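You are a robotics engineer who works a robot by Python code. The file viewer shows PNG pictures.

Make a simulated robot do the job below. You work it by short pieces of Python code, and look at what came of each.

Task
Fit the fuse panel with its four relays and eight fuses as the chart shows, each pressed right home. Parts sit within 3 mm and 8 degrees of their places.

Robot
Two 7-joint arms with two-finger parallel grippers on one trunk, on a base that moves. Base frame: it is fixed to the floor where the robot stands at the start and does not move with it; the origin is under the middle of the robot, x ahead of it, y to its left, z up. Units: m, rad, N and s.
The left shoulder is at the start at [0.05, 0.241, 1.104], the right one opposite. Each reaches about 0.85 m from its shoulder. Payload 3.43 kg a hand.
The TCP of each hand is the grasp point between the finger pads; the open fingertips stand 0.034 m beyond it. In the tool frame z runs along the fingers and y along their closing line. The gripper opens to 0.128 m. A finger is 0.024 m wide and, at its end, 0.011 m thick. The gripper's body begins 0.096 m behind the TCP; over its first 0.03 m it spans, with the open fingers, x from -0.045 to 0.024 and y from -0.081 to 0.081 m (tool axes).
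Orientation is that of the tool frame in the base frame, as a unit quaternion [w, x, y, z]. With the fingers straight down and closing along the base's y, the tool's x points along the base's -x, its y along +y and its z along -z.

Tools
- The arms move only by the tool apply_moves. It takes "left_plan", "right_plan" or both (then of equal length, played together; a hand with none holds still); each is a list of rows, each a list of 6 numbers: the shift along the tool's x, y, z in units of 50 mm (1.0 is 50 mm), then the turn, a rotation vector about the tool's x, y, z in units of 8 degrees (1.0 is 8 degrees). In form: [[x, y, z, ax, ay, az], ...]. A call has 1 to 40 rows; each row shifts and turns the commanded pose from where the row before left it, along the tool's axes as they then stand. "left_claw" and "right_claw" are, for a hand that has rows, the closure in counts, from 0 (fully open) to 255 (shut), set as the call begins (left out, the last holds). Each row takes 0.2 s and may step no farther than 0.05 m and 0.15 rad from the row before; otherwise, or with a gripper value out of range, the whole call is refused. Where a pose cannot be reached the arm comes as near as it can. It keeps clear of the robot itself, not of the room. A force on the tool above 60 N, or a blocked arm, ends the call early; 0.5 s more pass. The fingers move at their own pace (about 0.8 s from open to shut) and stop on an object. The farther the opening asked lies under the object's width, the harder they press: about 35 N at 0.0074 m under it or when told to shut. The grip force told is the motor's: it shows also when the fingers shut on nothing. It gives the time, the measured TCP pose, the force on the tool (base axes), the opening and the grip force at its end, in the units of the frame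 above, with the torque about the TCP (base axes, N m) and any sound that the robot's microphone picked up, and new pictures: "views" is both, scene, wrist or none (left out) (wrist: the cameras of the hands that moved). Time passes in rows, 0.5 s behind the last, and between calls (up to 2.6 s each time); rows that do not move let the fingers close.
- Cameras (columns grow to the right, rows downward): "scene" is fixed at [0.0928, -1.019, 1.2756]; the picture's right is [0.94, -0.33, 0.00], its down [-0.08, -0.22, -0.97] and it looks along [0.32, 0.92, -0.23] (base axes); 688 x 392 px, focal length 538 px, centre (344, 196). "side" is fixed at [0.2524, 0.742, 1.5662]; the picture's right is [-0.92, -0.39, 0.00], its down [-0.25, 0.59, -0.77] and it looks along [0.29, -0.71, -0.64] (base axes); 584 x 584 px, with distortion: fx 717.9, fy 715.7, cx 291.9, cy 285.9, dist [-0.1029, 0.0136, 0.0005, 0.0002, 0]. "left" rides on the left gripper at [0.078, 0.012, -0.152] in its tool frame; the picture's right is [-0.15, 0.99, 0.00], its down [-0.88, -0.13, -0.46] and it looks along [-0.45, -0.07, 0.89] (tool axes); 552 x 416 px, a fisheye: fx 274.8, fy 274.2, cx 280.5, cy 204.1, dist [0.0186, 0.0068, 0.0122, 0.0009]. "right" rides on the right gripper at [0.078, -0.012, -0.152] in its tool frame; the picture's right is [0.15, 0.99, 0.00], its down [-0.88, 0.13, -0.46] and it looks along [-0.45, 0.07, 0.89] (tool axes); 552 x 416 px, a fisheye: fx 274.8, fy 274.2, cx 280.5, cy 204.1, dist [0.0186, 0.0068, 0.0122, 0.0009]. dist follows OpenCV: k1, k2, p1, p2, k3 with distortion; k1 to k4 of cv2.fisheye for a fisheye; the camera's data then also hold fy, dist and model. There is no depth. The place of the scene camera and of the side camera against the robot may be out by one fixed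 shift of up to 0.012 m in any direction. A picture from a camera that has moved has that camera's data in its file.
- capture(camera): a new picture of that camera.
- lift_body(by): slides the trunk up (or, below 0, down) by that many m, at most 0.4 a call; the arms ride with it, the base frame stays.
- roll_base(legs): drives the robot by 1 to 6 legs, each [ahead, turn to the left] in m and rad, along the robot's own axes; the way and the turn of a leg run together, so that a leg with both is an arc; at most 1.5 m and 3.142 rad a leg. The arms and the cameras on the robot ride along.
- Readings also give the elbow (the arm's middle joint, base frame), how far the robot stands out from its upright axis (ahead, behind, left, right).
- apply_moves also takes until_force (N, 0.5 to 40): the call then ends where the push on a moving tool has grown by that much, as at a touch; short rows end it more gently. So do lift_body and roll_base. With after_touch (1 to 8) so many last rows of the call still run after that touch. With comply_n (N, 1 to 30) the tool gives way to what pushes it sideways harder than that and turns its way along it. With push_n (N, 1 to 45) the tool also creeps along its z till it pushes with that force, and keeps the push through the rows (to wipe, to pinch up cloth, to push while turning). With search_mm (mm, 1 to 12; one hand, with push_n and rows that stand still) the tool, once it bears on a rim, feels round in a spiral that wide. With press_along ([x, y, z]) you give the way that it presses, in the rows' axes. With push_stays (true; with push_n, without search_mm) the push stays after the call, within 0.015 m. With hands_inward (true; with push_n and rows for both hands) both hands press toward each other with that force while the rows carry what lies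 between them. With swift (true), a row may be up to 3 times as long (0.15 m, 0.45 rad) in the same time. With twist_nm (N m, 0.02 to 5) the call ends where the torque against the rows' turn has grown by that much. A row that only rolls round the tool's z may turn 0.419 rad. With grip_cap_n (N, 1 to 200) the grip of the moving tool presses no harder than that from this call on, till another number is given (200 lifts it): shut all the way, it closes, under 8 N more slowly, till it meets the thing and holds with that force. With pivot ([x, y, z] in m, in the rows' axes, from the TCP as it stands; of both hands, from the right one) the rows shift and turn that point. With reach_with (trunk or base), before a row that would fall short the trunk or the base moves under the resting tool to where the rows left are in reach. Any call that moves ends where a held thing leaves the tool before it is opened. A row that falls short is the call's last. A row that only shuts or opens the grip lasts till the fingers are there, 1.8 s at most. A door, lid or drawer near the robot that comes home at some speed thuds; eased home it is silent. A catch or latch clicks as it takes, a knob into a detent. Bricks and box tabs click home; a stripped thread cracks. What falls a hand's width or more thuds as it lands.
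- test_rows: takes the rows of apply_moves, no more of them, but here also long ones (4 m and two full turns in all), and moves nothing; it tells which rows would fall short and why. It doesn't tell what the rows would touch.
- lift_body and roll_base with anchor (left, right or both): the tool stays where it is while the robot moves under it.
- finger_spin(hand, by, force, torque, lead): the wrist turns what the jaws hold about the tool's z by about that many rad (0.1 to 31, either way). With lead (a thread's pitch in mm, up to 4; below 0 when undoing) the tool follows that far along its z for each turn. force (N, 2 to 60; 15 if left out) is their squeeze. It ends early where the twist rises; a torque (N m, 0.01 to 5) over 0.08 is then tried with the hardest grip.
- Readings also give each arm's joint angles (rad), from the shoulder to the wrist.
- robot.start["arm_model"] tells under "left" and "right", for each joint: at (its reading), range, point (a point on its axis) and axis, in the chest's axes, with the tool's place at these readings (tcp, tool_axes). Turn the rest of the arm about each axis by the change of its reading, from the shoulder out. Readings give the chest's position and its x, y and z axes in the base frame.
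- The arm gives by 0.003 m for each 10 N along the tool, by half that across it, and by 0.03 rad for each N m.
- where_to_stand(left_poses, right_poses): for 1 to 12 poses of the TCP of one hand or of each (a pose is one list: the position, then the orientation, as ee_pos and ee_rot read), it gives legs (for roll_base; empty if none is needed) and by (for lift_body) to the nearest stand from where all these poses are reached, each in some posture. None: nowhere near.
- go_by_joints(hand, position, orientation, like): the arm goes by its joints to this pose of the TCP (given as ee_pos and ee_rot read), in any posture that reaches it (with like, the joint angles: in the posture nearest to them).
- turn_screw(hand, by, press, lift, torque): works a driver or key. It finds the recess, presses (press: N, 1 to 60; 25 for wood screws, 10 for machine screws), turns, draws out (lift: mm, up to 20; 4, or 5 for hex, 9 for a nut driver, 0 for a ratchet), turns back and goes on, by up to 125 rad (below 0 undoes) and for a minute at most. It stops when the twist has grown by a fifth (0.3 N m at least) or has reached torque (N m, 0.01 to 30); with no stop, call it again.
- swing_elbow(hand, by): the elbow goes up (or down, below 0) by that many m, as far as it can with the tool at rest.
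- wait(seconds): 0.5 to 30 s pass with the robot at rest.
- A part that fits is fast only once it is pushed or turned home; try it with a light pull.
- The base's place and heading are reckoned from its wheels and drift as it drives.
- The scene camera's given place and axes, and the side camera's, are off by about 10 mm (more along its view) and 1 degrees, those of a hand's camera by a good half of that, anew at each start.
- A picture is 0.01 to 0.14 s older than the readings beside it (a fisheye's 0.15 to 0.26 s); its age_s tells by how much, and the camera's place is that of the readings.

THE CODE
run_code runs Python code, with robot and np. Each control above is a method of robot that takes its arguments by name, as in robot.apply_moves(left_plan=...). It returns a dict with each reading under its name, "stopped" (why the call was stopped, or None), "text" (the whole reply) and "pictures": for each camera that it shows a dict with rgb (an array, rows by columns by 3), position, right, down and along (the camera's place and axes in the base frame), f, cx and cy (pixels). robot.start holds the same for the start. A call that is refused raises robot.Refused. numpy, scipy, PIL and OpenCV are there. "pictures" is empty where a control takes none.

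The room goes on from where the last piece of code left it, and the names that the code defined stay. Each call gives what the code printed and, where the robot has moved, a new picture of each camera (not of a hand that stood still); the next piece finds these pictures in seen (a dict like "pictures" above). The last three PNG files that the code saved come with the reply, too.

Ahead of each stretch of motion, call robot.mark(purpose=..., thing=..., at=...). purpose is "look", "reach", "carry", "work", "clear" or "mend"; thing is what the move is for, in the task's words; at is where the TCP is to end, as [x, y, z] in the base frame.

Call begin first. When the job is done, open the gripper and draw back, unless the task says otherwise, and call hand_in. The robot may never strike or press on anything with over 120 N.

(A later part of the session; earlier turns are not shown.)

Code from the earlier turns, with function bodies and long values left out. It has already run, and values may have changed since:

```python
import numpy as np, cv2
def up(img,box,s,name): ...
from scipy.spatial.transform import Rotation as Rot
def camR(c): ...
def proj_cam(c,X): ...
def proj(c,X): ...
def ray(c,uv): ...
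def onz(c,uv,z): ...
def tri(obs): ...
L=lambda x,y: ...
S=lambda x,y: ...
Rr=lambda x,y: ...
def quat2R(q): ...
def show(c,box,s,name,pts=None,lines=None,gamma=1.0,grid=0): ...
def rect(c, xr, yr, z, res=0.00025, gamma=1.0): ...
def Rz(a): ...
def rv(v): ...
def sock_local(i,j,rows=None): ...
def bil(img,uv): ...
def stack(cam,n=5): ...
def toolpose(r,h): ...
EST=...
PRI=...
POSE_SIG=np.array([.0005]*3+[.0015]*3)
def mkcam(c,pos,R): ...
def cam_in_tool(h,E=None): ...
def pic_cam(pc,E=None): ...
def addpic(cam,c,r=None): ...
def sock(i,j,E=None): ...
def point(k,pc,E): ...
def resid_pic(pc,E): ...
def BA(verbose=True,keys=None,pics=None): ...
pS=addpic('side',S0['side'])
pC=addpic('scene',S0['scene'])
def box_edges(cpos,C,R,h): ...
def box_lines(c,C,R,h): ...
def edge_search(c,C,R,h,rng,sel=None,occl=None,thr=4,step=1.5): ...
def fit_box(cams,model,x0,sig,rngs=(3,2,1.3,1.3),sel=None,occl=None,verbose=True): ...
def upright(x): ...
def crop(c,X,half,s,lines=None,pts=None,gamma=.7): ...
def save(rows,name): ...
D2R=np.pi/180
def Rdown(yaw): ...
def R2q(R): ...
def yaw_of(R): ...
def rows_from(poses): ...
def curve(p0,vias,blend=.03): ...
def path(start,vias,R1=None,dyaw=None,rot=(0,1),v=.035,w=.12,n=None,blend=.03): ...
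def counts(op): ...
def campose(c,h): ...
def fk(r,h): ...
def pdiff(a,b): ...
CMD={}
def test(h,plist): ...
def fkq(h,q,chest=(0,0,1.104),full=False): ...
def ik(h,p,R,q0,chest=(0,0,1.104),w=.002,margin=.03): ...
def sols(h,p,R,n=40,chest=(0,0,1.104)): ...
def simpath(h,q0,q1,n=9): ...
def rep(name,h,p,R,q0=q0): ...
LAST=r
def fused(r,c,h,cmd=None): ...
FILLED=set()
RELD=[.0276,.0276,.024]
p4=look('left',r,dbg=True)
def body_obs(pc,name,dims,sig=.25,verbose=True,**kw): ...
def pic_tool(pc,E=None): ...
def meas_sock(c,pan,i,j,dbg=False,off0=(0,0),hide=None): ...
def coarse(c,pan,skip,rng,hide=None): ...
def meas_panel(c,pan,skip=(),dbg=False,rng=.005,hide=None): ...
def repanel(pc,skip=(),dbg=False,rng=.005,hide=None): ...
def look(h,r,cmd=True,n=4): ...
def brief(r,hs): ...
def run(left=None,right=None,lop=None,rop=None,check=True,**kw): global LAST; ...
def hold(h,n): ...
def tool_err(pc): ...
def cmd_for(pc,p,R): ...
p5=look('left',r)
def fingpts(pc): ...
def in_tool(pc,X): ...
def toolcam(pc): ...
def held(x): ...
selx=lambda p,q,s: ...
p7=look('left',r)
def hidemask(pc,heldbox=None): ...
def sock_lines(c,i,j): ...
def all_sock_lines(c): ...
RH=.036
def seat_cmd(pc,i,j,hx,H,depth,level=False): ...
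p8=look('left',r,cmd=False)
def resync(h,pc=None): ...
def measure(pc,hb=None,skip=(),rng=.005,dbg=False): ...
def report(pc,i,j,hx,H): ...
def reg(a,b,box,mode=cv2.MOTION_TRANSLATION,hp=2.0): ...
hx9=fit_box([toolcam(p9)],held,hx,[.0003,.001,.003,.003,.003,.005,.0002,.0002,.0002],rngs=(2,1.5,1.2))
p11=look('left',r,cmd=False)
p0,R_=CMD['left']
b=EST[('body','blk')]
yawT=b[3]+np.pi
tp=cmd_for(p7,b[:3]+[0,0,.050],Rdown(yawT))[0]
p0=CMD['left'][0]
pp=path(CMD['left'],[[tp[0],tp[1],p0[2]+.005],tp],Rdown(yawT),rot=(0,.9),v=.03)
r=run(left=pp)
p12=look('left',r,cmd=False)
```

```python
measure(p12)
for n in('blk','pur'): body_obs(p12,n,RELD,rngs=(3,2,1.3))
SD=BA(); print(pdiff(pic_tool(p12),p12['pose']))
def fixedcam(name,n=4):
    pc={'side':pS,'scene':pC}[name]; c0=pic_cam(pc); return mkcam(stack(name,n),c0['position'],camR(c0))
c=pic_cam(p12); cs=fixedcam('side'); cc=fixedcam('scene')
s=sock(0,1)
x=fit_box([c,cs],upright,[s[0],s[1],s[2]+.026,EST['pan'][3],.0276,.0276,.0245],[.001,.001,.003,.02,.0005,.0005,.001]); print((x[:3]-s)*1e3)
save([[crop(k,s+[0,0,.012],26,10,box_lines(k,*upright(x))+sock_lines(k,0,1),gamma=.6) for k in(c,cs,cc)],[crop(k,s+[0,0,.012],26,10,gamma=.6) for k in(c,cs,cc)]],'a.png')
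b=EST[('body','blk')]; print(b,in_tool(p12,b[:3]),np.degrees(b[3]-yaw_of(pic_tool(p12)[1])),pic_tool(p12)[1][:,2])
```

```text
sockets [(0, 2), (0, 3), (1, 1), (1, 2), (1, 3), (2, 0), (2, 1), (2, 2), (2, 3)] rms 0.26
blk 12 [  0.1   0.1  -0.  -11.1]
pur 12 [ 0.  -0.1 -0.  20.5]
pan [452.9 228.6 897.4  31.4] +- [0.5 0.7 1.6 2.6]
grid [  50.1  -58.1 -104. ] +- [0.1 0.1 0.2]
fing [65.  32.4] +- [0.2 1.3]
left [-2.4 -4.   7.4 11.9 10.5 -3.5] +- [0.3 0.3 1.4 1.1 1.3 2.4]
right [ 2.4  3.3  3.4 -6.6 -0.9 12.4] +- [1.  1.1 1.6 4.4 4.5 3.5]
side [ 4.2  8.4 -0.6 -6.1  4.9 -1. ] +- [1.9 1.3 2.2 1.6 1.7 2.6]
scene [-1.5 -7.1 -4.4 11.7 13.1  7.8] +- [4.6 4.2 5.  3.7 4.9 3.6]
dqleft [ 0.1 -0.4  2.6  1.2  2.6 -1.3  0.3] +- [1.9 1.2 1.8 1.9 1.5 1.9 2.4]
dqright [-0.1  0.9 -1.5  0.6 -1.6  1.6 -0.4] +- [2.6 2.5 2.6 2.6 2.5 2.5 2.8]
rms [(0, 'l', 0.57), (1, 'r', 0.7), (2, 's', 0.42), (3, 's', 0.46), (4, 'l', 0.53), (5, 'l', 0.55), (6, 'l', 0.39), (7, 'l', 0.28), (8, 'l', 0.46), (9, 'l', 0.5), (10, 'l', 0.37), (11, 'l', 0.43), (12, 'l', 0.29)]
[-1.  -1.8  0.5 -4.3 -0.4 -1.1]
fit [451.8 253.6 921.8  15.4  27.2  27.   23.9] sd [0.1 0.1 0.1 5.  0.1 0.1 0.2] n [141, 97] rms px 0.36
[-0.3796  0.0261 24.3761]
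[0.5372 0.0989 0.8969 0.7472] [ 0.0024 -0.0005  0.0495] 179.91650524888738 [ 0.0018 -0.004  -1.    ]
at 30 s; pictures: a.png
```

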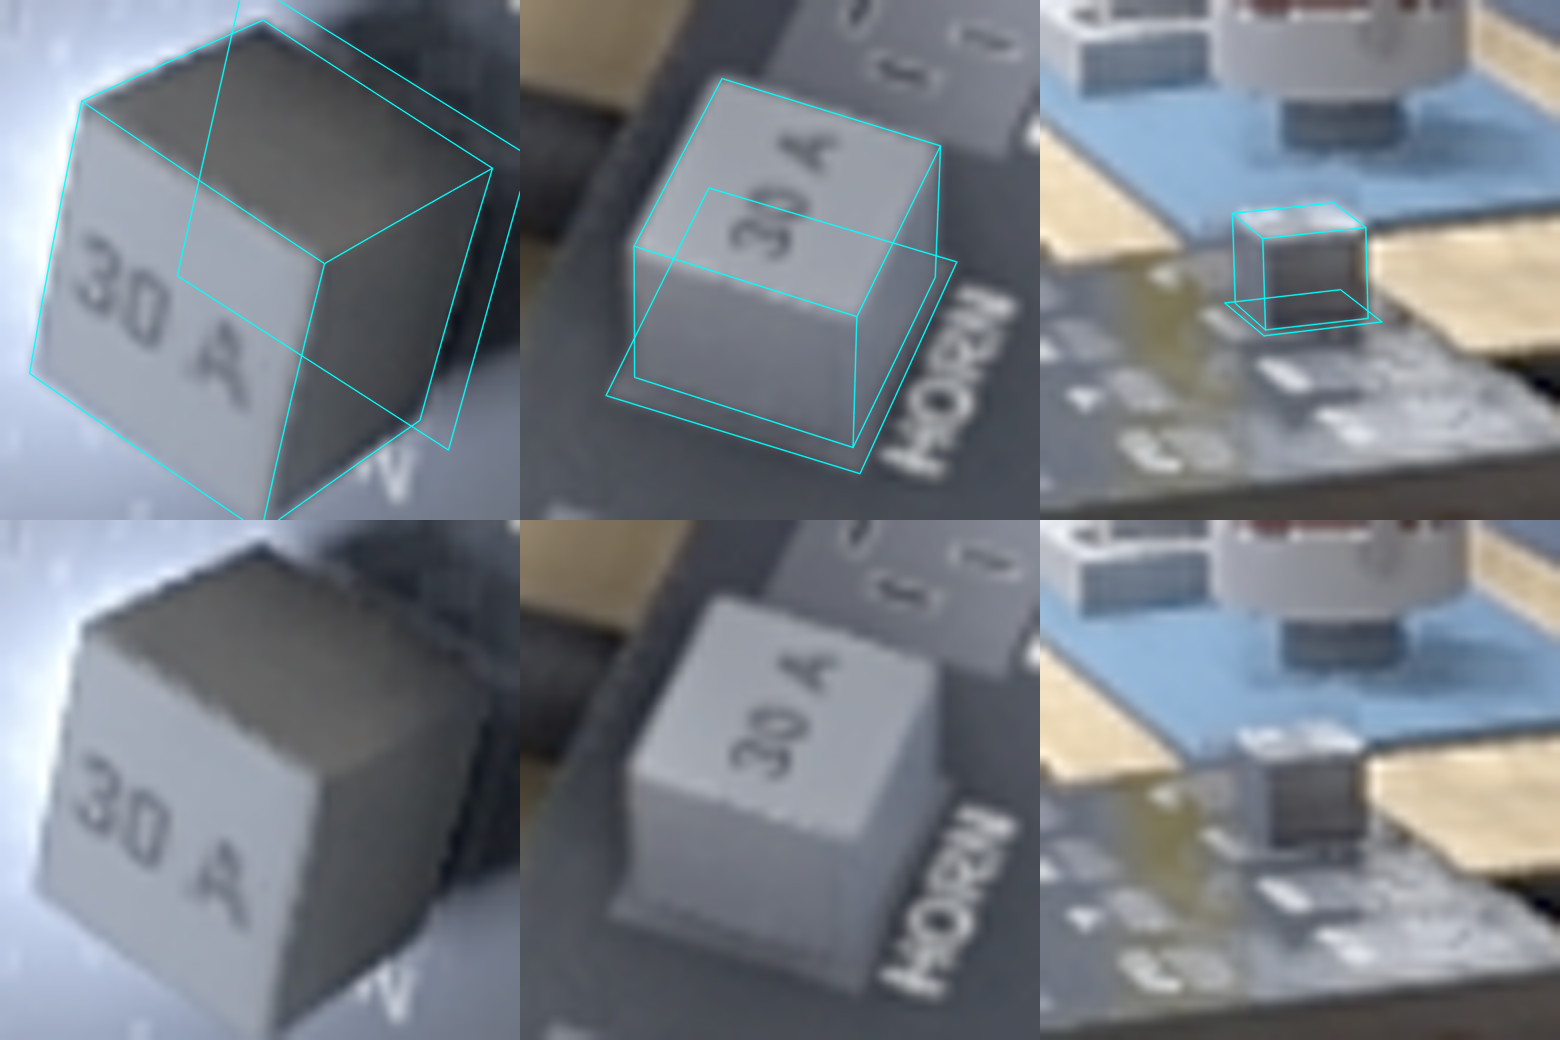

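```python
def grasp(pc,X,Rt,h='left',v=.012,**kw):
    tp,tR=cmd_for(pc,X,Rt)
    r=run(**{h:path(CMD[h],[tp-tR[:,2]*.02,tp],tR,v=v)},**kw)
    r=run(**{h:hold(h,3),h[0]+'op':0.},check=False)
    pc=look(h,r); return pc
p13=grasp(p12,b[:3]+[0,0,.015],Rdown(b[3]+np.pi))
measure(p13); body_obs(p13,'pur',RELD); BA(False)
t0=in_tool(p13,EST[('body','blk')][:3]); print(t0)
RELD=[.0272,.0272,.0242]
hx0=fit_box([toolcam(p13)],held,[t0[0],0.0003,t0[2],0,0,0,*RELD],[.002,.001,.0002,.003,.003,.005,.0005,.0005,.0005],rngs=(2,1.5,1.2))
robot.mark(purpose='carry',thing='black 40 A relay',at=(sock(0,0)+[0,0,.04]).tolist())
yawT=EST['pan'][3]+np.pi/2
tp=cmd_for(p7,sock(0,0)+[0,0,.062],Rdown(yawT))[0]; p0=CMD['left'][0]
pp=path(CMD['left'],[p0+[0,0,.085],[tp[0],tp[1],p0[2]+.09],tp],Rdown(yawT),dyaw=(yawT-yaw_of(CMD['left'][1])+np.pi)%(2*np.pi)-np.pi,rot=(.15,.88),v=.03,w=.135,blend=.025)
print(len(pp))
r=run(left=pp)
p14=look('left',r)
```

```text
left t 31.2 pos [0.5384, 0.1032, 0.9104] F [-0.5, 0.2, -0.2] M [0.01, 0.0, -0.01] open 0.0459 grip 0.0 q [ 2.01  0.26 -2.16  1.31 -1.02  1.28  1.58] chest z 1.1031
  >> None ["left joints allow a turn about the tool's z of: [4.538, -1.571]"]
left t 32.6 pos [0.5383, 0.1033, 0.9102] F [1.1, -0.7, 0.6] M [-0.05, -0.02, -0.01] open 0.0266 grip 35.1 q [ 2.01  0.26 -2.16  1.31 -1.02  1.28  1.58] chest z 1.1031
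  >> None ["left joints allow a turn about the tool's z of: [4.538, -1.571]"]
pic 13 read [ 0.1  2.6 -1.2 -3.3 -3.7  1.7] cam [ 0.4  1.  -1.  -5.3 -4.2  4. ] fk [ 0.1  0.7 -1.3 -4.4 -2.2  0.9]
sockets [(0, 2), (0, 3), (1, 0), (1, 1), (1, 2), (1, 3), (2, 0), (2, 1), (2, 2)] rms 0.22
pur 13 [  0.4  -0.9   0.  133.3]
[-0.0013  0.0006  0.0135]
fit [-1.   0.3 13.5  0.1 -1.8  2.  27.4 27.2 23.9] sd [0.1 0.  0.2 2.9 3.5 3.6 0.1 0.1 0.4] n [142] rms px 0.34
23
left t 37.4 pos [0.4516, 0.3067, 0.9564] F [0.3, -0.4, -0.1] M [-0.01, 0.01, -0.01] open 0.0266 grip 34.8 q [ 2.08  0.99 -1.95  1.77 -1.29  1.57 -0.82] chest z 1.1035
  >> None ["left joints allow a turn about the tool's z of: [2.094, -3.84]"]
pic 14 read [ 0.3  1.9 -1.8  1.4  1.4 -0.1] cam [ 1.5  1.7 -1.5  1.1  2.4  1.8] fk [ 1.   0.1 -1.8  0.5  4.  -1.2]
at 37 s; pictures: scene, left, side
```

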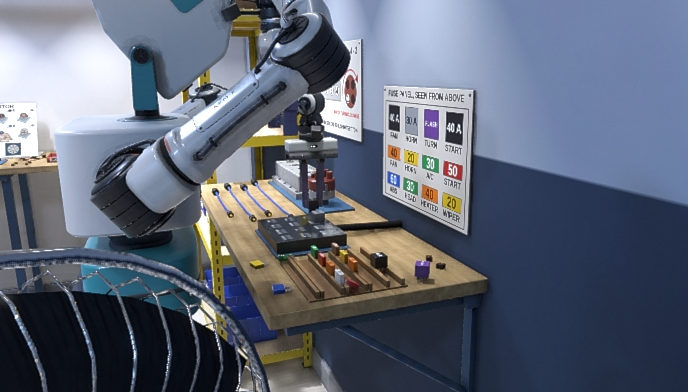

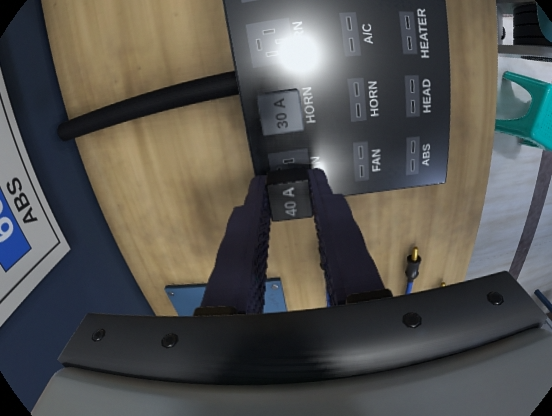

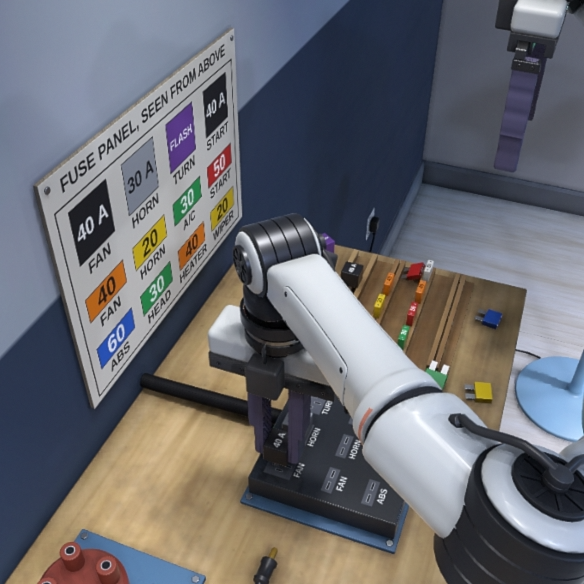

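```python
for pc in(p13,p14): pc['pose']=fused(pc['r'],pc['c'],'left',None)
def slide(pa,pb,hx0,half=(14,14)):
    ct=toolcam(pa); u=proj(ct,hx0[:3])[0]; x,y=u.round().astype(int)
    cc,d,A=reg(pa['c']['rgb'],pb['c']['rgb'],(x-half[0],y-half[1],x+half[0],y+half[1]),cv2.MOTION_AFFINE)
    J=np.array([(proj(ct,hx0[:3]+e*1e-3)[0]-u) for e in np.eye(3)]).T
    yz=np.linalg.solve(J[:,1:],d); print('label cc',cc,'shift',d,'A',A,'as y,z mm',yz.round(2)); return yz*1e-3
yz=slide(p13,p14,hx0)
hx=hx0.copy(); hx[1:3]+=yz
hx1=fit_box([toolcam(p14)],held,hx,[.0002,.001,.003,.003,.003,.005,.0005,.0005,.0005],rngs=(2,1.5,1.2))
measure(p14,held(hx)); report(p14,0,0,hx,RH)
c=pic_cam(p14); cs=fixedcam('side'); p,R=pic_tool(p14); C,Rb,h=held(hx)
save([[crop(toolcam(p13),hx[:3],35,7,box_lines(toolcam(p13),*held(hx0)),gamma=.45),crop(toolcam(p14),hx[:3],35,7,all_sock_lines(c)+box_lines(toolcam(p14),*held(hx)),gamma=.45),crop(cs,p+R@C,35,7,box_lines(cs,p+R@C,R@Rb,h),gamma=.5)]],'a.png')
```

```text
label cc 0.97 shift [ 0.   -0.07] A [ 0.983 -0.002 -0.002  1.002] as y,z mm [0.  0.1]
fit [-1.1  0.3 12.9  1.   0.7 -3.6 26.7 25.7 25.4] sd [0.2 0.  0.4 3.1 4.3 4.1 0.1 0.1 0.5] n [136] rms px 0.33
sockets [(1, 0), (1, 1), (1, 2), (2, 0), (2, 1), (2, 2)] rms 0.61
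tip-socket mm [ 1.39  3.2  12.99] yaw -0.2 tilt mrad [ 3.5 -0.3]
at 37 s; pictures: a.png
```

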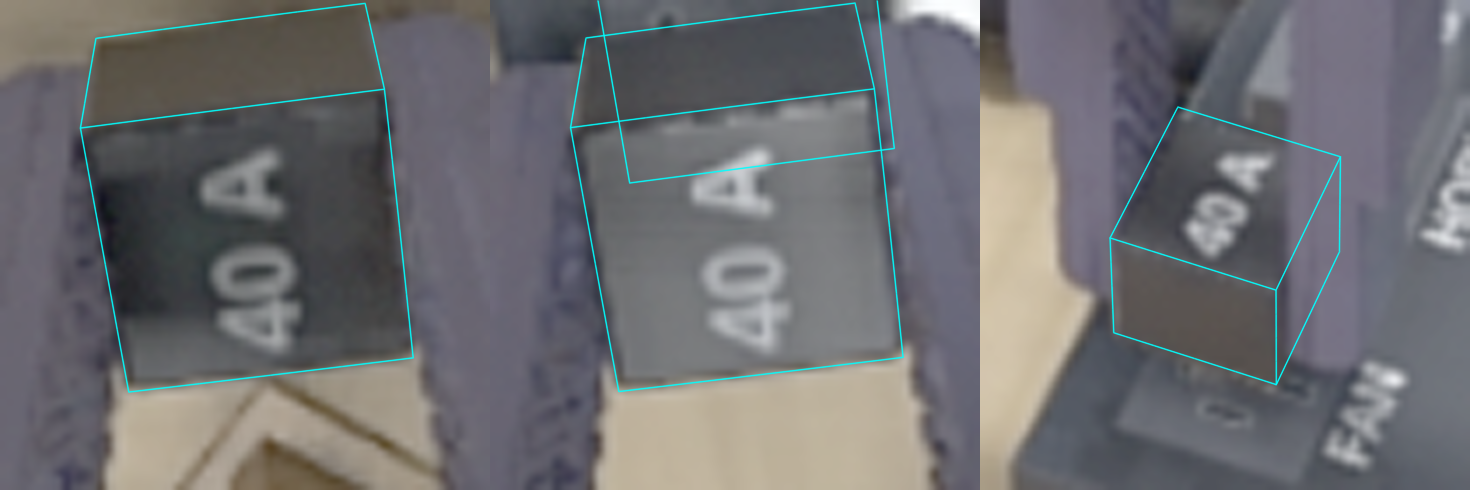

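```python
def lower(pc,i,j,hx,H,force=6,dyaw=0.,deep=.009):
    t1=seat_cmd(pc,i,j,hx,H,-.003); t2=seat_cmd(pc,i,j,hx,H,deep); p0,R0=CMD['left']; R_=Rz(dyaw)@R0
    mid=(p0+t1)/2; mid[:2]=p0[:2]+.75*(t1-p0)[:2]
    pp=[CMD['left'],(mid,R_),(t1,R_)]+[(p,R_) for p in np.linspace(t1,t2,9)[1:]]
    r=run(left=pp,until_force=force)
    pc2=look('left',r,cmd=False)
    if r['stopped']:
        CMD['left']=(np.r_[t1[:2],pc2['pose'][0][2]],R_); pc2['cmd']=CMD['left']
    measure(pc2,held(hx)); report(pc2,i,j,hx,H); return pc2
p15=lower(p14,0,0,hx,RH)
```

```text
left t 39.5 pos [0.4498, 0.3033, 0.9418] F [-0.2, 0.7, -0.8] M [0.04, 0.02, 0.03] open 0.0266 grip 35.3 q [ 2.05  1.   -1.96  1.79 -1.32  1.54 -0.8 ] chest z 1.1034
  >> stopped in row 8 (left hand): the force on the tool changed by as much as was asked; the commanded pose now lies on the row's line, as far along as the tool got ["left joints allow a turn about the tool's z of: [2.094, -3.84]", "stopped in row 8 (left hand): the force on the tool changed by as much as was asked; the commanded pose now lies on the row's line, as far along as the tool got"]
pic 15 read [-0.2  1.7  5.6  1.4  1.4 -0.1] cam [1.7 1.9 6.3 2.7 5.1 2.5] fk [1.  1.7 6.2 2.  2.2 0.8]
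sockets [(1, 0), (1, 1), (1, 2), (2, 0), (2, 1), (2, 2)] rms 0.63
tip-socket mm [-0.25 -0.09 -4.33] yaw -0.12 tilt mrad [ 2.2 -1.8]
at 40 s; pictures: scene, left, side
```

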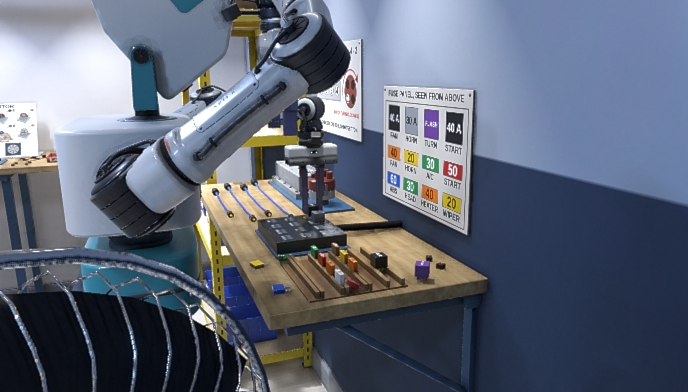

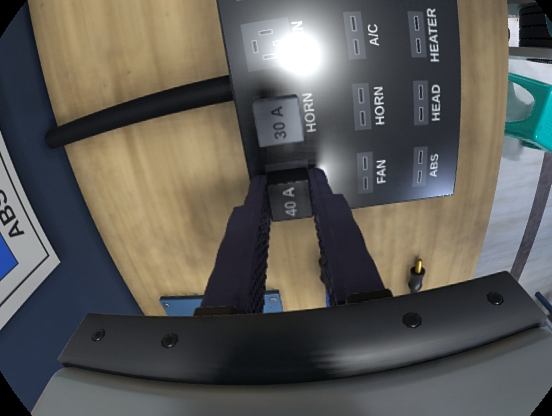

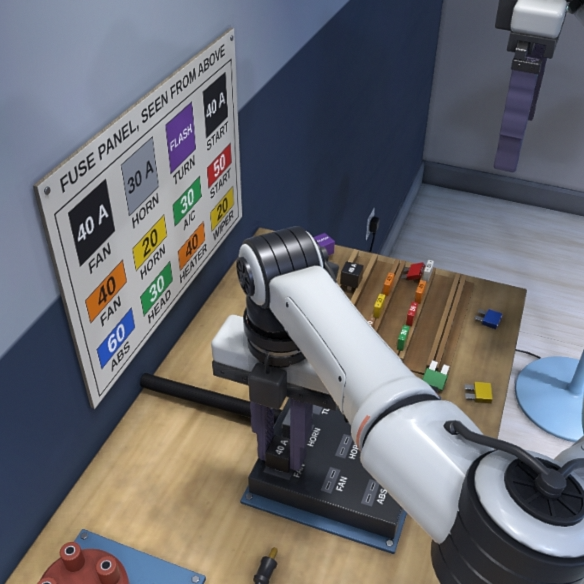

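```python
def press(thing,i,j,hx,H,F=32,n=9,along=None):
    robot.mark(purpose='work',thing=thing,at=(CMD['left'][0]-[0,0,.007]).tolist())
    kw={} if along is None else dict(press_along=[float(v) for v in along])
    r=run(left=hold('left',n),push_n=F,check=False,**kw)
    pc=look('left',r,cmd=False); measure(pc,held(hx)); report(pc,i,j,hx,H); return pc
def pull(pc,i,j,hx,H,k=2000.,Fp=4.5):
    F=LAST['left_contact_force'][2]; p0,R_=CMD['left']
    pp=[(p,R_) for p in np.linspace(p0,p0+[0,0,(F+Fp)/k],6)]
    r=run(left=pp+[pp[-1]]*2,check=False)
    pc2=look('left',r,cmd=False)
    CMD['left']=(np.r_[p0[:2],pc2['pose'][0][2]-r['left_contact_force'][2]/k],R_); pc2['cmd']=CMD['left']
    measure(pc2,held(hx)); report(pc2,i,j,hx,H); return pc2
p16=press('black 40 A relay',0,0,hx,RH); slide(p14,p16,hx)
```

```text
left t 41.5 pos [0.45, 0.3043, 0.9355] F [-3.4, 6.4, 31.0] M [0.21, 0.28, -0.05] open 0.0266 grip 35.3 q [ 2.03  1.   -1.96  1.8  -1.34  1.53 -0.79] chest z 1.103
  >> None ["left joints allow a turn about the tool's z of: [2.094, -3.84]", 'heard: snap']
pic 16 read [ 0.   2.7 -6.6  5.7 -5.6  2.8] cam [ 1.3  1.8 -6.7  5.5 -2.8  3.9] fk [ 0.2  1.6 -9.   5.  -3.1  0.8]
sockets [(1, 0), (1, 1), (1, 2), (2, 0), (2, 1), (2, 2)] rms 0.69
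tip-socket mm [ -0.1   -0.11 -11.62] yaw -0.01 tilt mrad [-4.8 -5.5]
label cc 0.99 shift [-0.06  0.08] A [1.    0.005 0.001 0.999] as y,z mm [-0.04 -0.11]
at 42 s; pictures: scene, left, side
```

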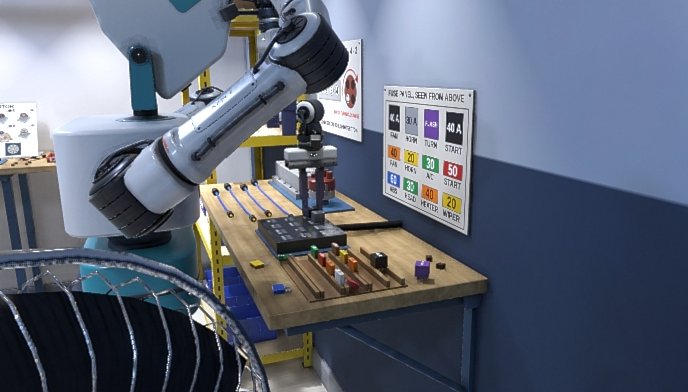

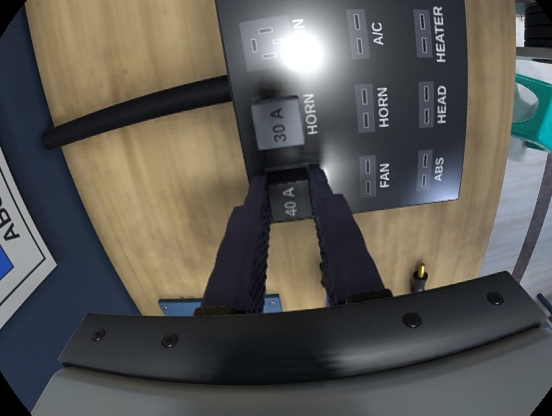

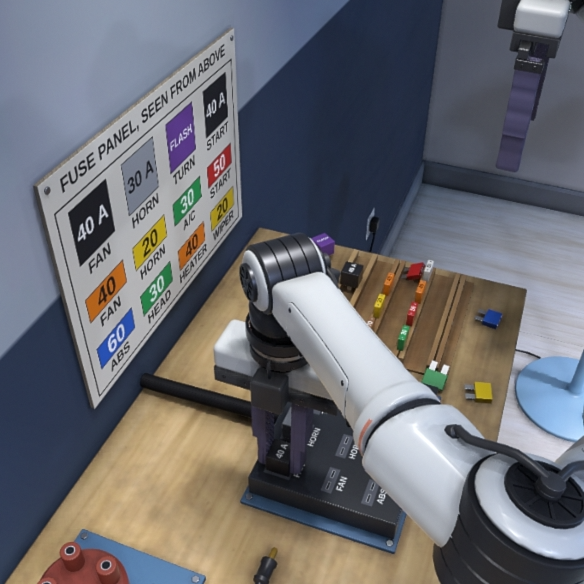

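```python
p17=pull(p16,0,0,hx,RH)
assert LAST['left_contact_force'][2]<-2 and abs(p17['pose'][0][2]-p16['pose'][0][2])<.002
def release(thing,op,up=.032,h='left'):
    p0,R_=CMD[h]
    robot.mark(purpose='clear',thing=thing,at=(p0+[0,0,up]).tolist())
    return run(**{h:hold(h,3)+path(CMD[h],[p0+[0,0,up]],v=.015,n=3)[1:],h[0]+'op':op},check=False)
FILLED.add((0,0)); release('black 40 A relay',.044)
def wrap(a): return (a+np.pi)%(2*np.pi)-np.pi
LEAN=rv([0,-10*D2R,0])
b=EST[('body','pur')]; Rt=Rdown(b[3])@LEAN; print(b)
tip=b[:3]+[0,0,.016]; tp=tip-Rt[:,2]*.034+[.001,.0018,0]
robot.mark(purpose='reach',thing='purple FLASH relay',at=(tp-[0,0,.033]).tolist())
p0=CMD['left'][0]
pp=path(CMD['left'],[p0+[0,0,.02],[tp[0],tp[1],.99],tp],Rt,dyaw=wrap(b[3]-yaw_of(CMD['left'][1])),rot=(.03,.85),v=.04,w=.135)
print(len(pp))
r=run(left=pp)
p18=look('left',r,cmd=False)
```

```text
left t 43.0 pos [0.4503, 0.3045, 0.9355] F [-1.5, 3.2, -4.4] M [0.01, -0.09, -0.05] open 0.0266 grip 35.3 q [ 2.03  1.   -1.95  1.8  -1.33  1.54 -0.79] chest z 1.103
  >> None ["left joints allow a turn about the tool's z of: [2.094, -3.84]"]
pic 17 read [  0.3   2.9 -24.4   2.8   0.   -0.1] cam [  1.5   2.9 -25.1   1.    2.2   4.4] fk [  0.3   2.6 -25.    1.6   1.8   0.5]
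sockets [(1, 0), (1, 1), (1, 2), (2, 0), (2, 1), (2, 2)] rms 0.6
tip-socket mm [ -0.18  -0.11 -11.6 ] yaw -0.06 tilt mrad [ 0.7 -1.4]
left t 45.4 pos [0.4491, 0.3036, 0.9703] F [-0.6, 0.2, 0.3] M [-0.01, 0.0, 0.0] open 0.0437 grip 0.0 q [ 2.08  0.99 -1.91  1.77 -1.29  1.61 -0.8 ] chest z 1.1031
  >> None ["left joints allow a turn about the tool's z of: [2.094, -3.84]"]
[ 0.5601 -0.1153  0.8964 -0.5589]
22
left t 50.0 pos [0.5552, -0.1107, 0.9462] F [0.2, 0.2, 0.4] M [0.01, 0.02, 0.03] open 0.0437 grip 0.1 q [ 1.77 -0.22 -1.66  0.78 -1.42  1.46 -2.7 ] chest z 1.1029
  >> None ["left joints allow a turn about the tool's z of: [0.175, -5.76]"]
pic 18 read [-0.9 -0.4  0.3 -1.4  1.9 -1. ] cam [ 0.5 -0.4  0.2 -1.   1.7  0.5] fk [-0.8  0.5 -0.3 -0.5 -0.2 -0.9]
at 50 s; pictures: scene, left, side
```

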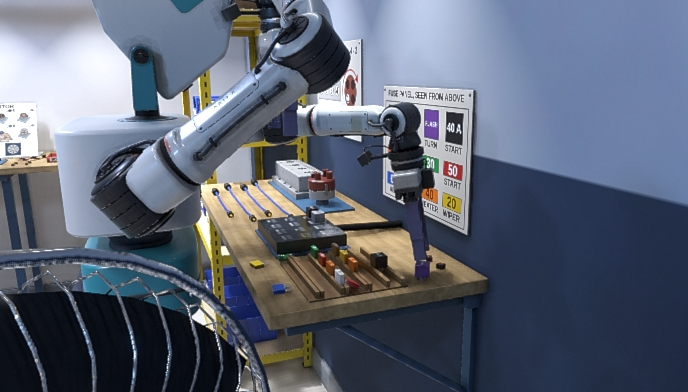

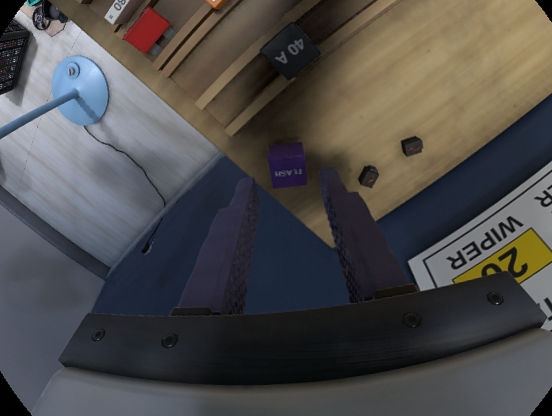

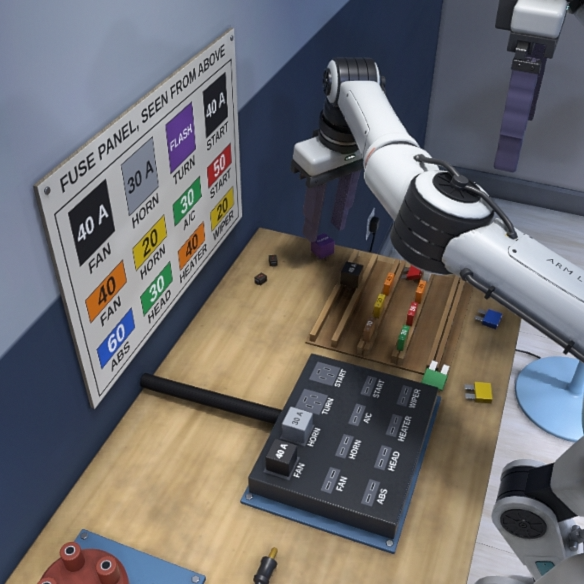

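```python
for k in [k for k in p13['obs'] if k[0]=='b']: del p13['obs'][k]
body_obs(p18,'pur',RELD,rngs=(3,2,1.3)); BA(False); body_obs(p18,'pur',RELD,rngs=(2,1.3))
EST[('body','rr')]=np.array([.494,-.055,.900,EST['pan'][3]])
cs=fixedcam('side')
x=fit_box([pic_cam(p4),pic_cam(p5),pic_cam(p18),cs],upright,[*EST[('body','rr')],*RELD],[.003,.003,.003,.05,.0003,.0003,.0005])
EST[('body','rr')]=x[:4].copy()
for pc in(p4,p5,p18): body_obs(pc,'rr',RELD,rngs=(2,1.3))
SD=BA(False); print(pdiff(pic_tool(p18),p18['pose']))
b=EST[('body','pur')]; b2=EST[('body','rr')]; print(b,b2,in_tool(p18,b[:3]))
c=pic_cam(p18)
save([[crop(c,b[:3],35,7,box_lines(c,*upright([*b,*RELD])),gamma=.5),crop(c,b2[:3],35,7,box_lines(c,*upright([*b2,*RELD])),gamma=.5),crop(cs,b2[:3],35,7,box_lines(cs,*upright([*b2,*RELD])),gamma=.5)]],'a.png')
```

```text
pur 18 [-2.3  1.5 -0.  -9.1]
pur 18 [-0.1  0.1 -0.   7.5]
fit [492.9 -56.7 901.1  16.5  29.3  27.2  23.9] sd [0.1 0.1 0.1 3.9 0.1 0.1 0.2] n [64, 106, 141, 60] rms px 0.6
rr 4 [-2.1 -0.   0.  23.2]
rr 5 [ 0.6 -0.1  0.  -2.1]
rr 18 [-1.   0.  -0.   0.7]
[-0.1 -2.5  0.3 -3.6  1.8 -2.9]
[ 0.559  -0.115   0.8953 -0.579 ] [ 0.4922 -0.0573  0.9001  0.0185] [0.0053 0.0004 0.051 ]
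at 50 s; pictures: a.png
```

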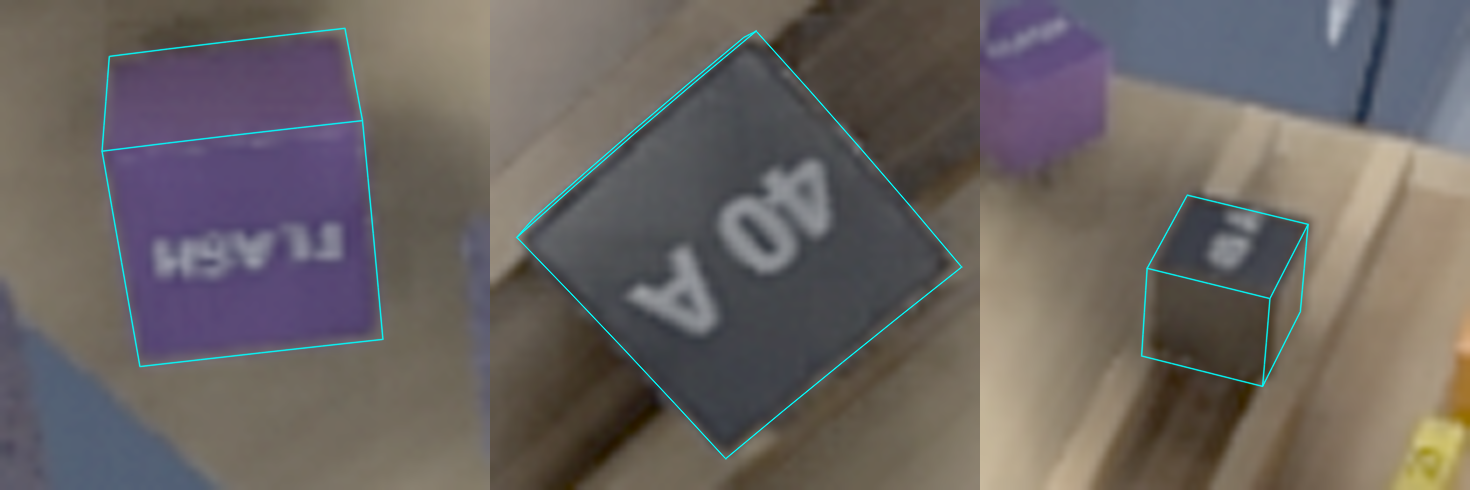

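```python
def grasp(pc,X,Rt,h='left',v=.012,back=(0,0,.02),**kw):
    tp,tR=cmd_for(pc,X,Rt)
    r=run(**{h:path(CMD[h],[tp+np.array(back),tp],tR,v=v)},**kw)
    r=run(**{h:hold(h,3),h[0]+'op':0.},check=False)
    return look(h,r,cmd=False)
Rt=Rdown(b[3])@LEAN
p19=grasp(p18,b[:3]-[0,0,.017]-Rt[:,2]*.034+Rz(b[3])@[.001,0,0],Rt)
# the short move is known better than two noisy readings
def chain(pb,pa,sig=(.0006,.002)):
    dp,dR=tool_err(pa); p,R=pb['cmd'][0]+dp,dR@pb['cmd'][1]; a,B=pic_tool(pb)
    d=np.r_[p-a,Rot.from_matrix(R@B.T).as_rotvec()]/2
    k=('pose',pb['id']); EST[k]=EST[k]+d; PRI[k]=(EST[k].copy(),POSE_SIG)
chain(p19,p18)
body_obs(p19,'rr',RELD,rngs=(3,2,1.3)); BA(False); b=EST[('body','pur')]
t0=in_tool(p19,b[:3]); r0=Rot.from_matrix(pic_tool(p19)[1].T@Rdown(b[3])).as_rotvec(); print(t0,r0)
hx0=fit_box([toolcam(p19)],held,[t0[0],0.0003,t0[2],0,r0[1],0,*RELD],[.002,.001,.0002,.003,.003,.005,.0005,.0005,.0005],rngs=(2,1.5,1.2))
robot.mark(purpose='carry',thing='purple FLASH relay',at=(sock(0,2)+[0,0,.04]).tolist())
def over(i,j,hx,H,Rt,gap=.011,corr=(.001,.0018,-.0005)):
    C,Rb,h=held(hx); tip=np.array(hx[:3])-Rb[:,2]*H
    return sock(i,j)+[0,0,gap]-Rt@tip+corr
Rt=Rdown(EST['pan'][3])@LEAN; tp=over(0,2,hx0,RH,Rt); p0=CMD['left'][0]
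pp=path(CMD['left'],[p0+[0,0,.07],[tp[0],tp[1],p0[2]+.08],tp],Rt,dyaw=wrap(EST['pan'][3]-b[3]),rot=(.12,.88),v=.035,w=.135,blend=.025)
print(len(pp))
r=run(left=pp)
p20=look('left',r,cmd=False)
yz=slide(p19,p20,hx0); hx=hx0.copy(); hx[1:3]+=yz
measure(p20,held(hx)); report(p20,0,2,hx,RH)
def check_img(pa,hxa,pb,hxb,name='a.png'):
    c=pic_cam(pb); cs=fixedcam('side'); p,R=pic_tool(pb); C,Rb,h=held(hxb)
    save([[crop(toolcam(pa),hxb[:3],35,7,box_lines(toolcam(pa),*held(hxa)),gamma=.45),crop(toolcam(pb),hxb[:3],35,7,all_sock_lines(c)+box_lines(toolcam(pb),*held(hxb)),gamma=.45),crop(cs,p+R@C,35,7,box_lines(cs,p+R@C,R@Rb,h),gamma=.5)]],name)
check_img(p19,hx0,p20,hx)
```

```text
left t 51.2 pos [0.5536, -0.1111, 0.9096] F [-0.3, 0.3, -0.5] M [-0.01, 0.01, 0.01] open 0.0437 grip 0.1 q [ 1.71 -0.21 -1.69  0.82 -1.45  1.4  -2.69] chest z 1.1029
  >> None ["left joints allow a turn about the tool's z of: [0.175, -5.76]"]
left t 52.4 pos [0.5537, -0.111, 0.9094] F [-0.1, -0.1, -0.4] M [0.02, -0.01, 0.0] open 0.0266 grip 34.3 q [ 1.71 -0.21 -1.69  0.82 -1.45  1.4  -2.69] chest z 1.1029
  >> None ["left joints allow a turn about the tool's z of: [0.175, -5.76]"]
pic 19 read [-1.5 -1.6 -1.9  3.1  1.8 -1.8] cam [ 1.9 -1.9 -0.4  2.4 -0.8  2.6] fk [-0.1  1.1 -1.9  1.3  3.1  2.2]
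rr 19 [-0.5 -0.1  0.  12.1]
[-0.002   0.      0.0166] [ 0.0014  0.1733 -0.    ]
fit [ -2.5   0.1  16.6   0.4 173.   -1.3  27.4  27.5  24. ] sd [0.5 0.1 0.2 3.  3.  4.2 0.5 0.1 0.5] n [74] rms px 0.31
15
left t 55.6 pos [0.4485, 0.2074, 0.9589] F [0.5, -0.5, 0.4] M [0.0, 0.0, -0.03] open 0.0266 grip 35.2 q [ 1.96  0.86 -1.75  1.97 -1.45  1.51 -2.02] chest z 1.1032
  >> None ["left joints allow a turn about the tool's z of: [0.873, -5.061]"]
pic 20 read [-0.7  1.9  0.1  1.5  2.3 -1.1] cam [ 1.   0.2  0.4  3.7  2.4 -0.1] fk [-0.2  2.7 -1.1  2.9  2.5  0.1]
label cc 0.97 shift [0.06 0.  ] A [ 1.    -0.013  0.009  1.011] as y,z mm [ 0.04 -0.01]
sockets [(0, 3), (1, 0), (1, 1), (1, 2), (1, 3), (2, 3)] rms 0.47
tip-socket mm [ 0.16  2.85 12.63] yaw -0.18 tilt mrad [ 2.8 -2.8]
at 56 s; pictures: scene, left, side, a.png
```

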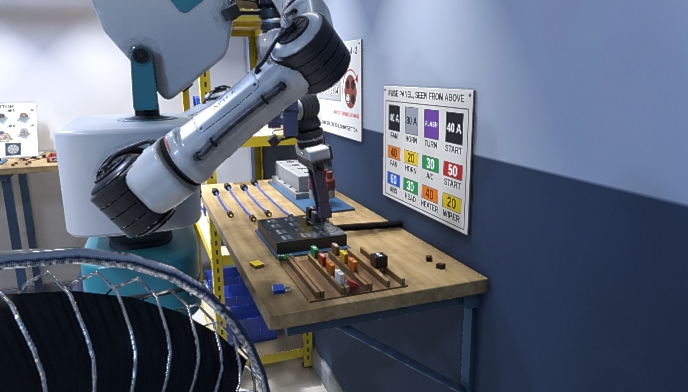

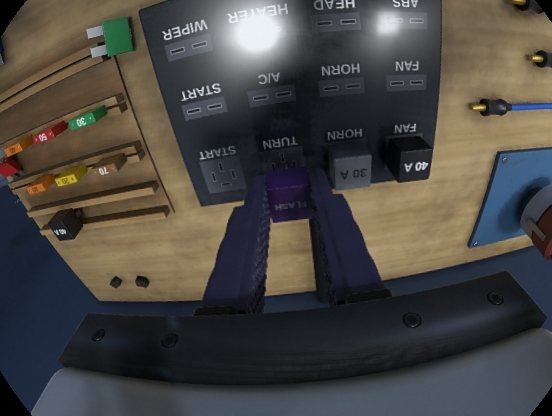

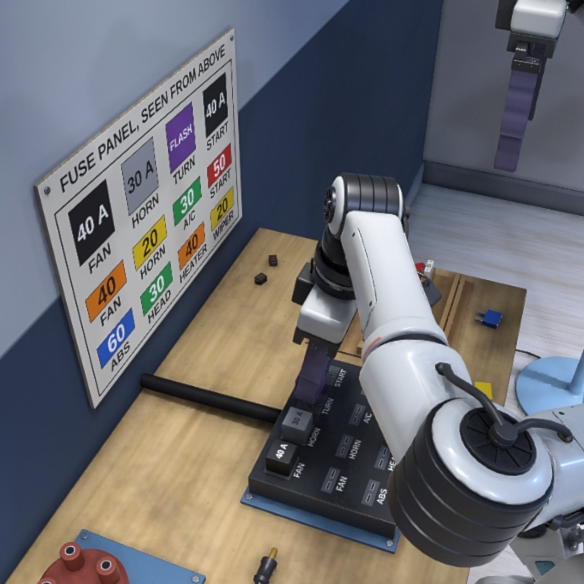

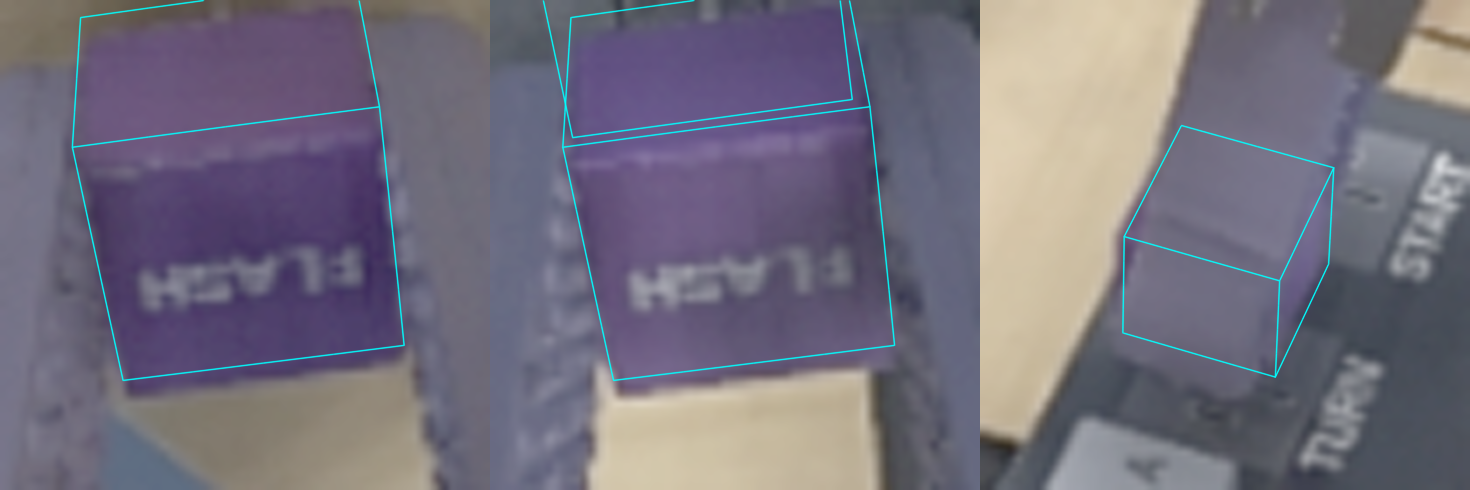

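```python
for z in(.0166,.015,.013):
    for pc in(p19,p20):
        x=fit_box([toolcam(pc)],held,[-.0044+(.0166-z)*.47,0.0003,z,0,r0[1],0,*RELD],[.002,.001,.0001,.003,.003,.005,.001,.001,.001],rngs=(2,1.5,1.2))
hx=fit_box([toolcam(p20)],held,[-.0036,0.0003,.015,0,r0[1],0,*RELD],[.002,.001,.0001,.003,.003,.005,.0005,.0005,.0005],rngs=(2,1.5,1.2))
report(p20,0,2,hx,RH)
PINS=[((.0084,0),(0,1)),((0,.0084),(1,0)),((0,-.0084),(1,0)),((-.008,0),(1,0))]
def pin_lines(c,C,R,h,H=RH):
    o=[]
    for (x,y),d in PINS:
        d=np.array([*d,0])*.00315; a=np.array([x,y,-h[2]]); t=np.array([x,y,h[2]-H])
        o.append(proj(c,C+np.array([a+d,t+d,t-d,a-d])@R.T))
    return o
ct=toolcam(p20); c=pic_cam(p20); cs=fixedcam('side'); p,R=pic_tool(p20); C,Rb,h=held(hx)
U=C+Rb@[-.008,0,-.018]
save([[crop(ct,U,25,12,box_lines(ct,C,Rb,h)+pin_lines(ct,C,Rb,h)[3:],gamma=.45),crop(ct,U,25,12,gamma=.45)],[crop(toolcam(p19),U,25,12,gamma=.45),crop(cs,p+R@C,25,12,box_lines(cs,p+R@C,R@Rb,h),gamma=.5)]],'a.png')
```

```text
fit [ -5.3   0.2  16.6   0.2 174.2  -0.1  25.9  27.5  26.4] sd [0.1 0.1 0.1 2.9 3.2 3.5 0.1 0.1 0.3] n [145] rms px 0.26
fit [ -4.4   0.3  16.6   0.6 173.1   0.8  28.   28.   22.9] sd [0.1 0.1 0.1 3.  3.  3.6 0.1 0.1 0.3] n [149] rms px 0.31
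fit [ -4.5   0.3  15.    0.2 174.2   0.1  25.7  27.2  26.1] sd [0.1 0.1 0.1 2.9 3.2 3.5 0.1 0.1 0.3] n [144] rms px 0.26
fit [ -3.6   0.4  15.    0.5 173.1   0.8  27.7  27.8  22.7] sd [0.1 0.1 0.1 2.9 3.  3.6 0.1 0.1 0.3] n [149] rms px 0.31
fit [ -3.5   0.4  13.    0.2 174.2   0.2  25.4  26.9  25.8] sd [0.1 0.1 0.1 2.9 3.2 3.5 0.1 0.1 0.3] n [144] rms px 0.26
fit [ -2.6   0.5  13.    0.6 173.2   0.6  27.4  27.4  22.4] sd [0.1 0.1 0.1 3.  3.  3.6 0.1 0.1 0.3] n [149] rms px 0.31
fit [ -3.6   0.4  15.    0.6 172.5   0.8  27.7  27.8  22.8] sd [0.1 0.1 0.1 3.  3.1 3.6 0.1 0.1 0.3] n [149] rms px 0.31
tip-socket mm [ 0.93  3.06 14.32] yaw -0.3 tilt mrad [ 2.3 -2.8]
at 56 s; pictures: a.png
```

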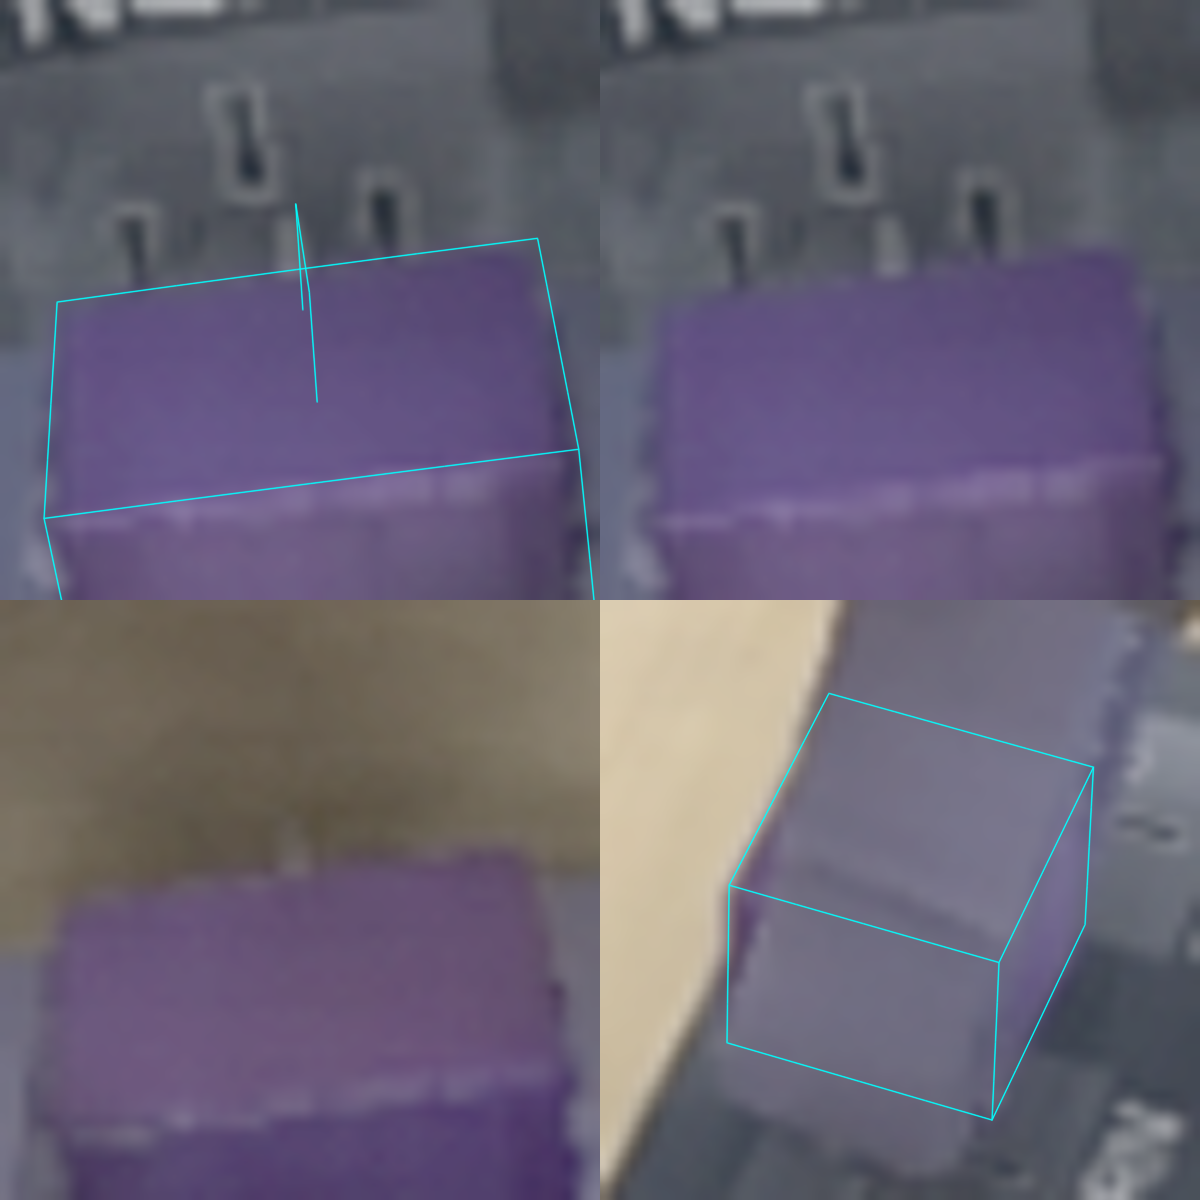

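```python
hx[0]=-.0039; hx[1]=.0001
p21=lower(p20,0,2,hx,RH)
```

```text
left t 57.3 pos [0.4481, 0.2035, 0.946] F [0.7, 0.0, 1.3] M [0.0, 0.01, 0.03] open 0.0266 grip 34.7 q [ 1.93  0.85 -1.76  1.98 -1.48  1.48 -2.  ] chest z 1.1031
  >> stopped in row 5 (left hand): the force on the tool changed by as much as was asked; the commanded pose now lies on the row's line, as far along as the tool got ["left joints allow a turn about the tool's z of: [0.873, -5.061]", "stopped in row 5 (left hand): the force on the tool changed by as much as was asked; the commanded pose now lies on the row's line, as far along as the tool got"]
pic 21 read [ 0.   0.8 10.6  3.6 -1.7 -0.9] cam [ 0.8 -0.9 10.9  3.7 -0.7  1.1] fk [ 0.2  0.6 10.4  0.8 -0.1 -0.2]
sockets [(0, 3), (1, 0), (1, 1), (1, 2), (1, 3), (2, 3)] rms 0.42
tip-socket mm [ 1.23 -1.73 -0.02] yaw -0.2 tilt mrad [-1.2 -1.8]
at 57 s; pictures: scene, left, side
```

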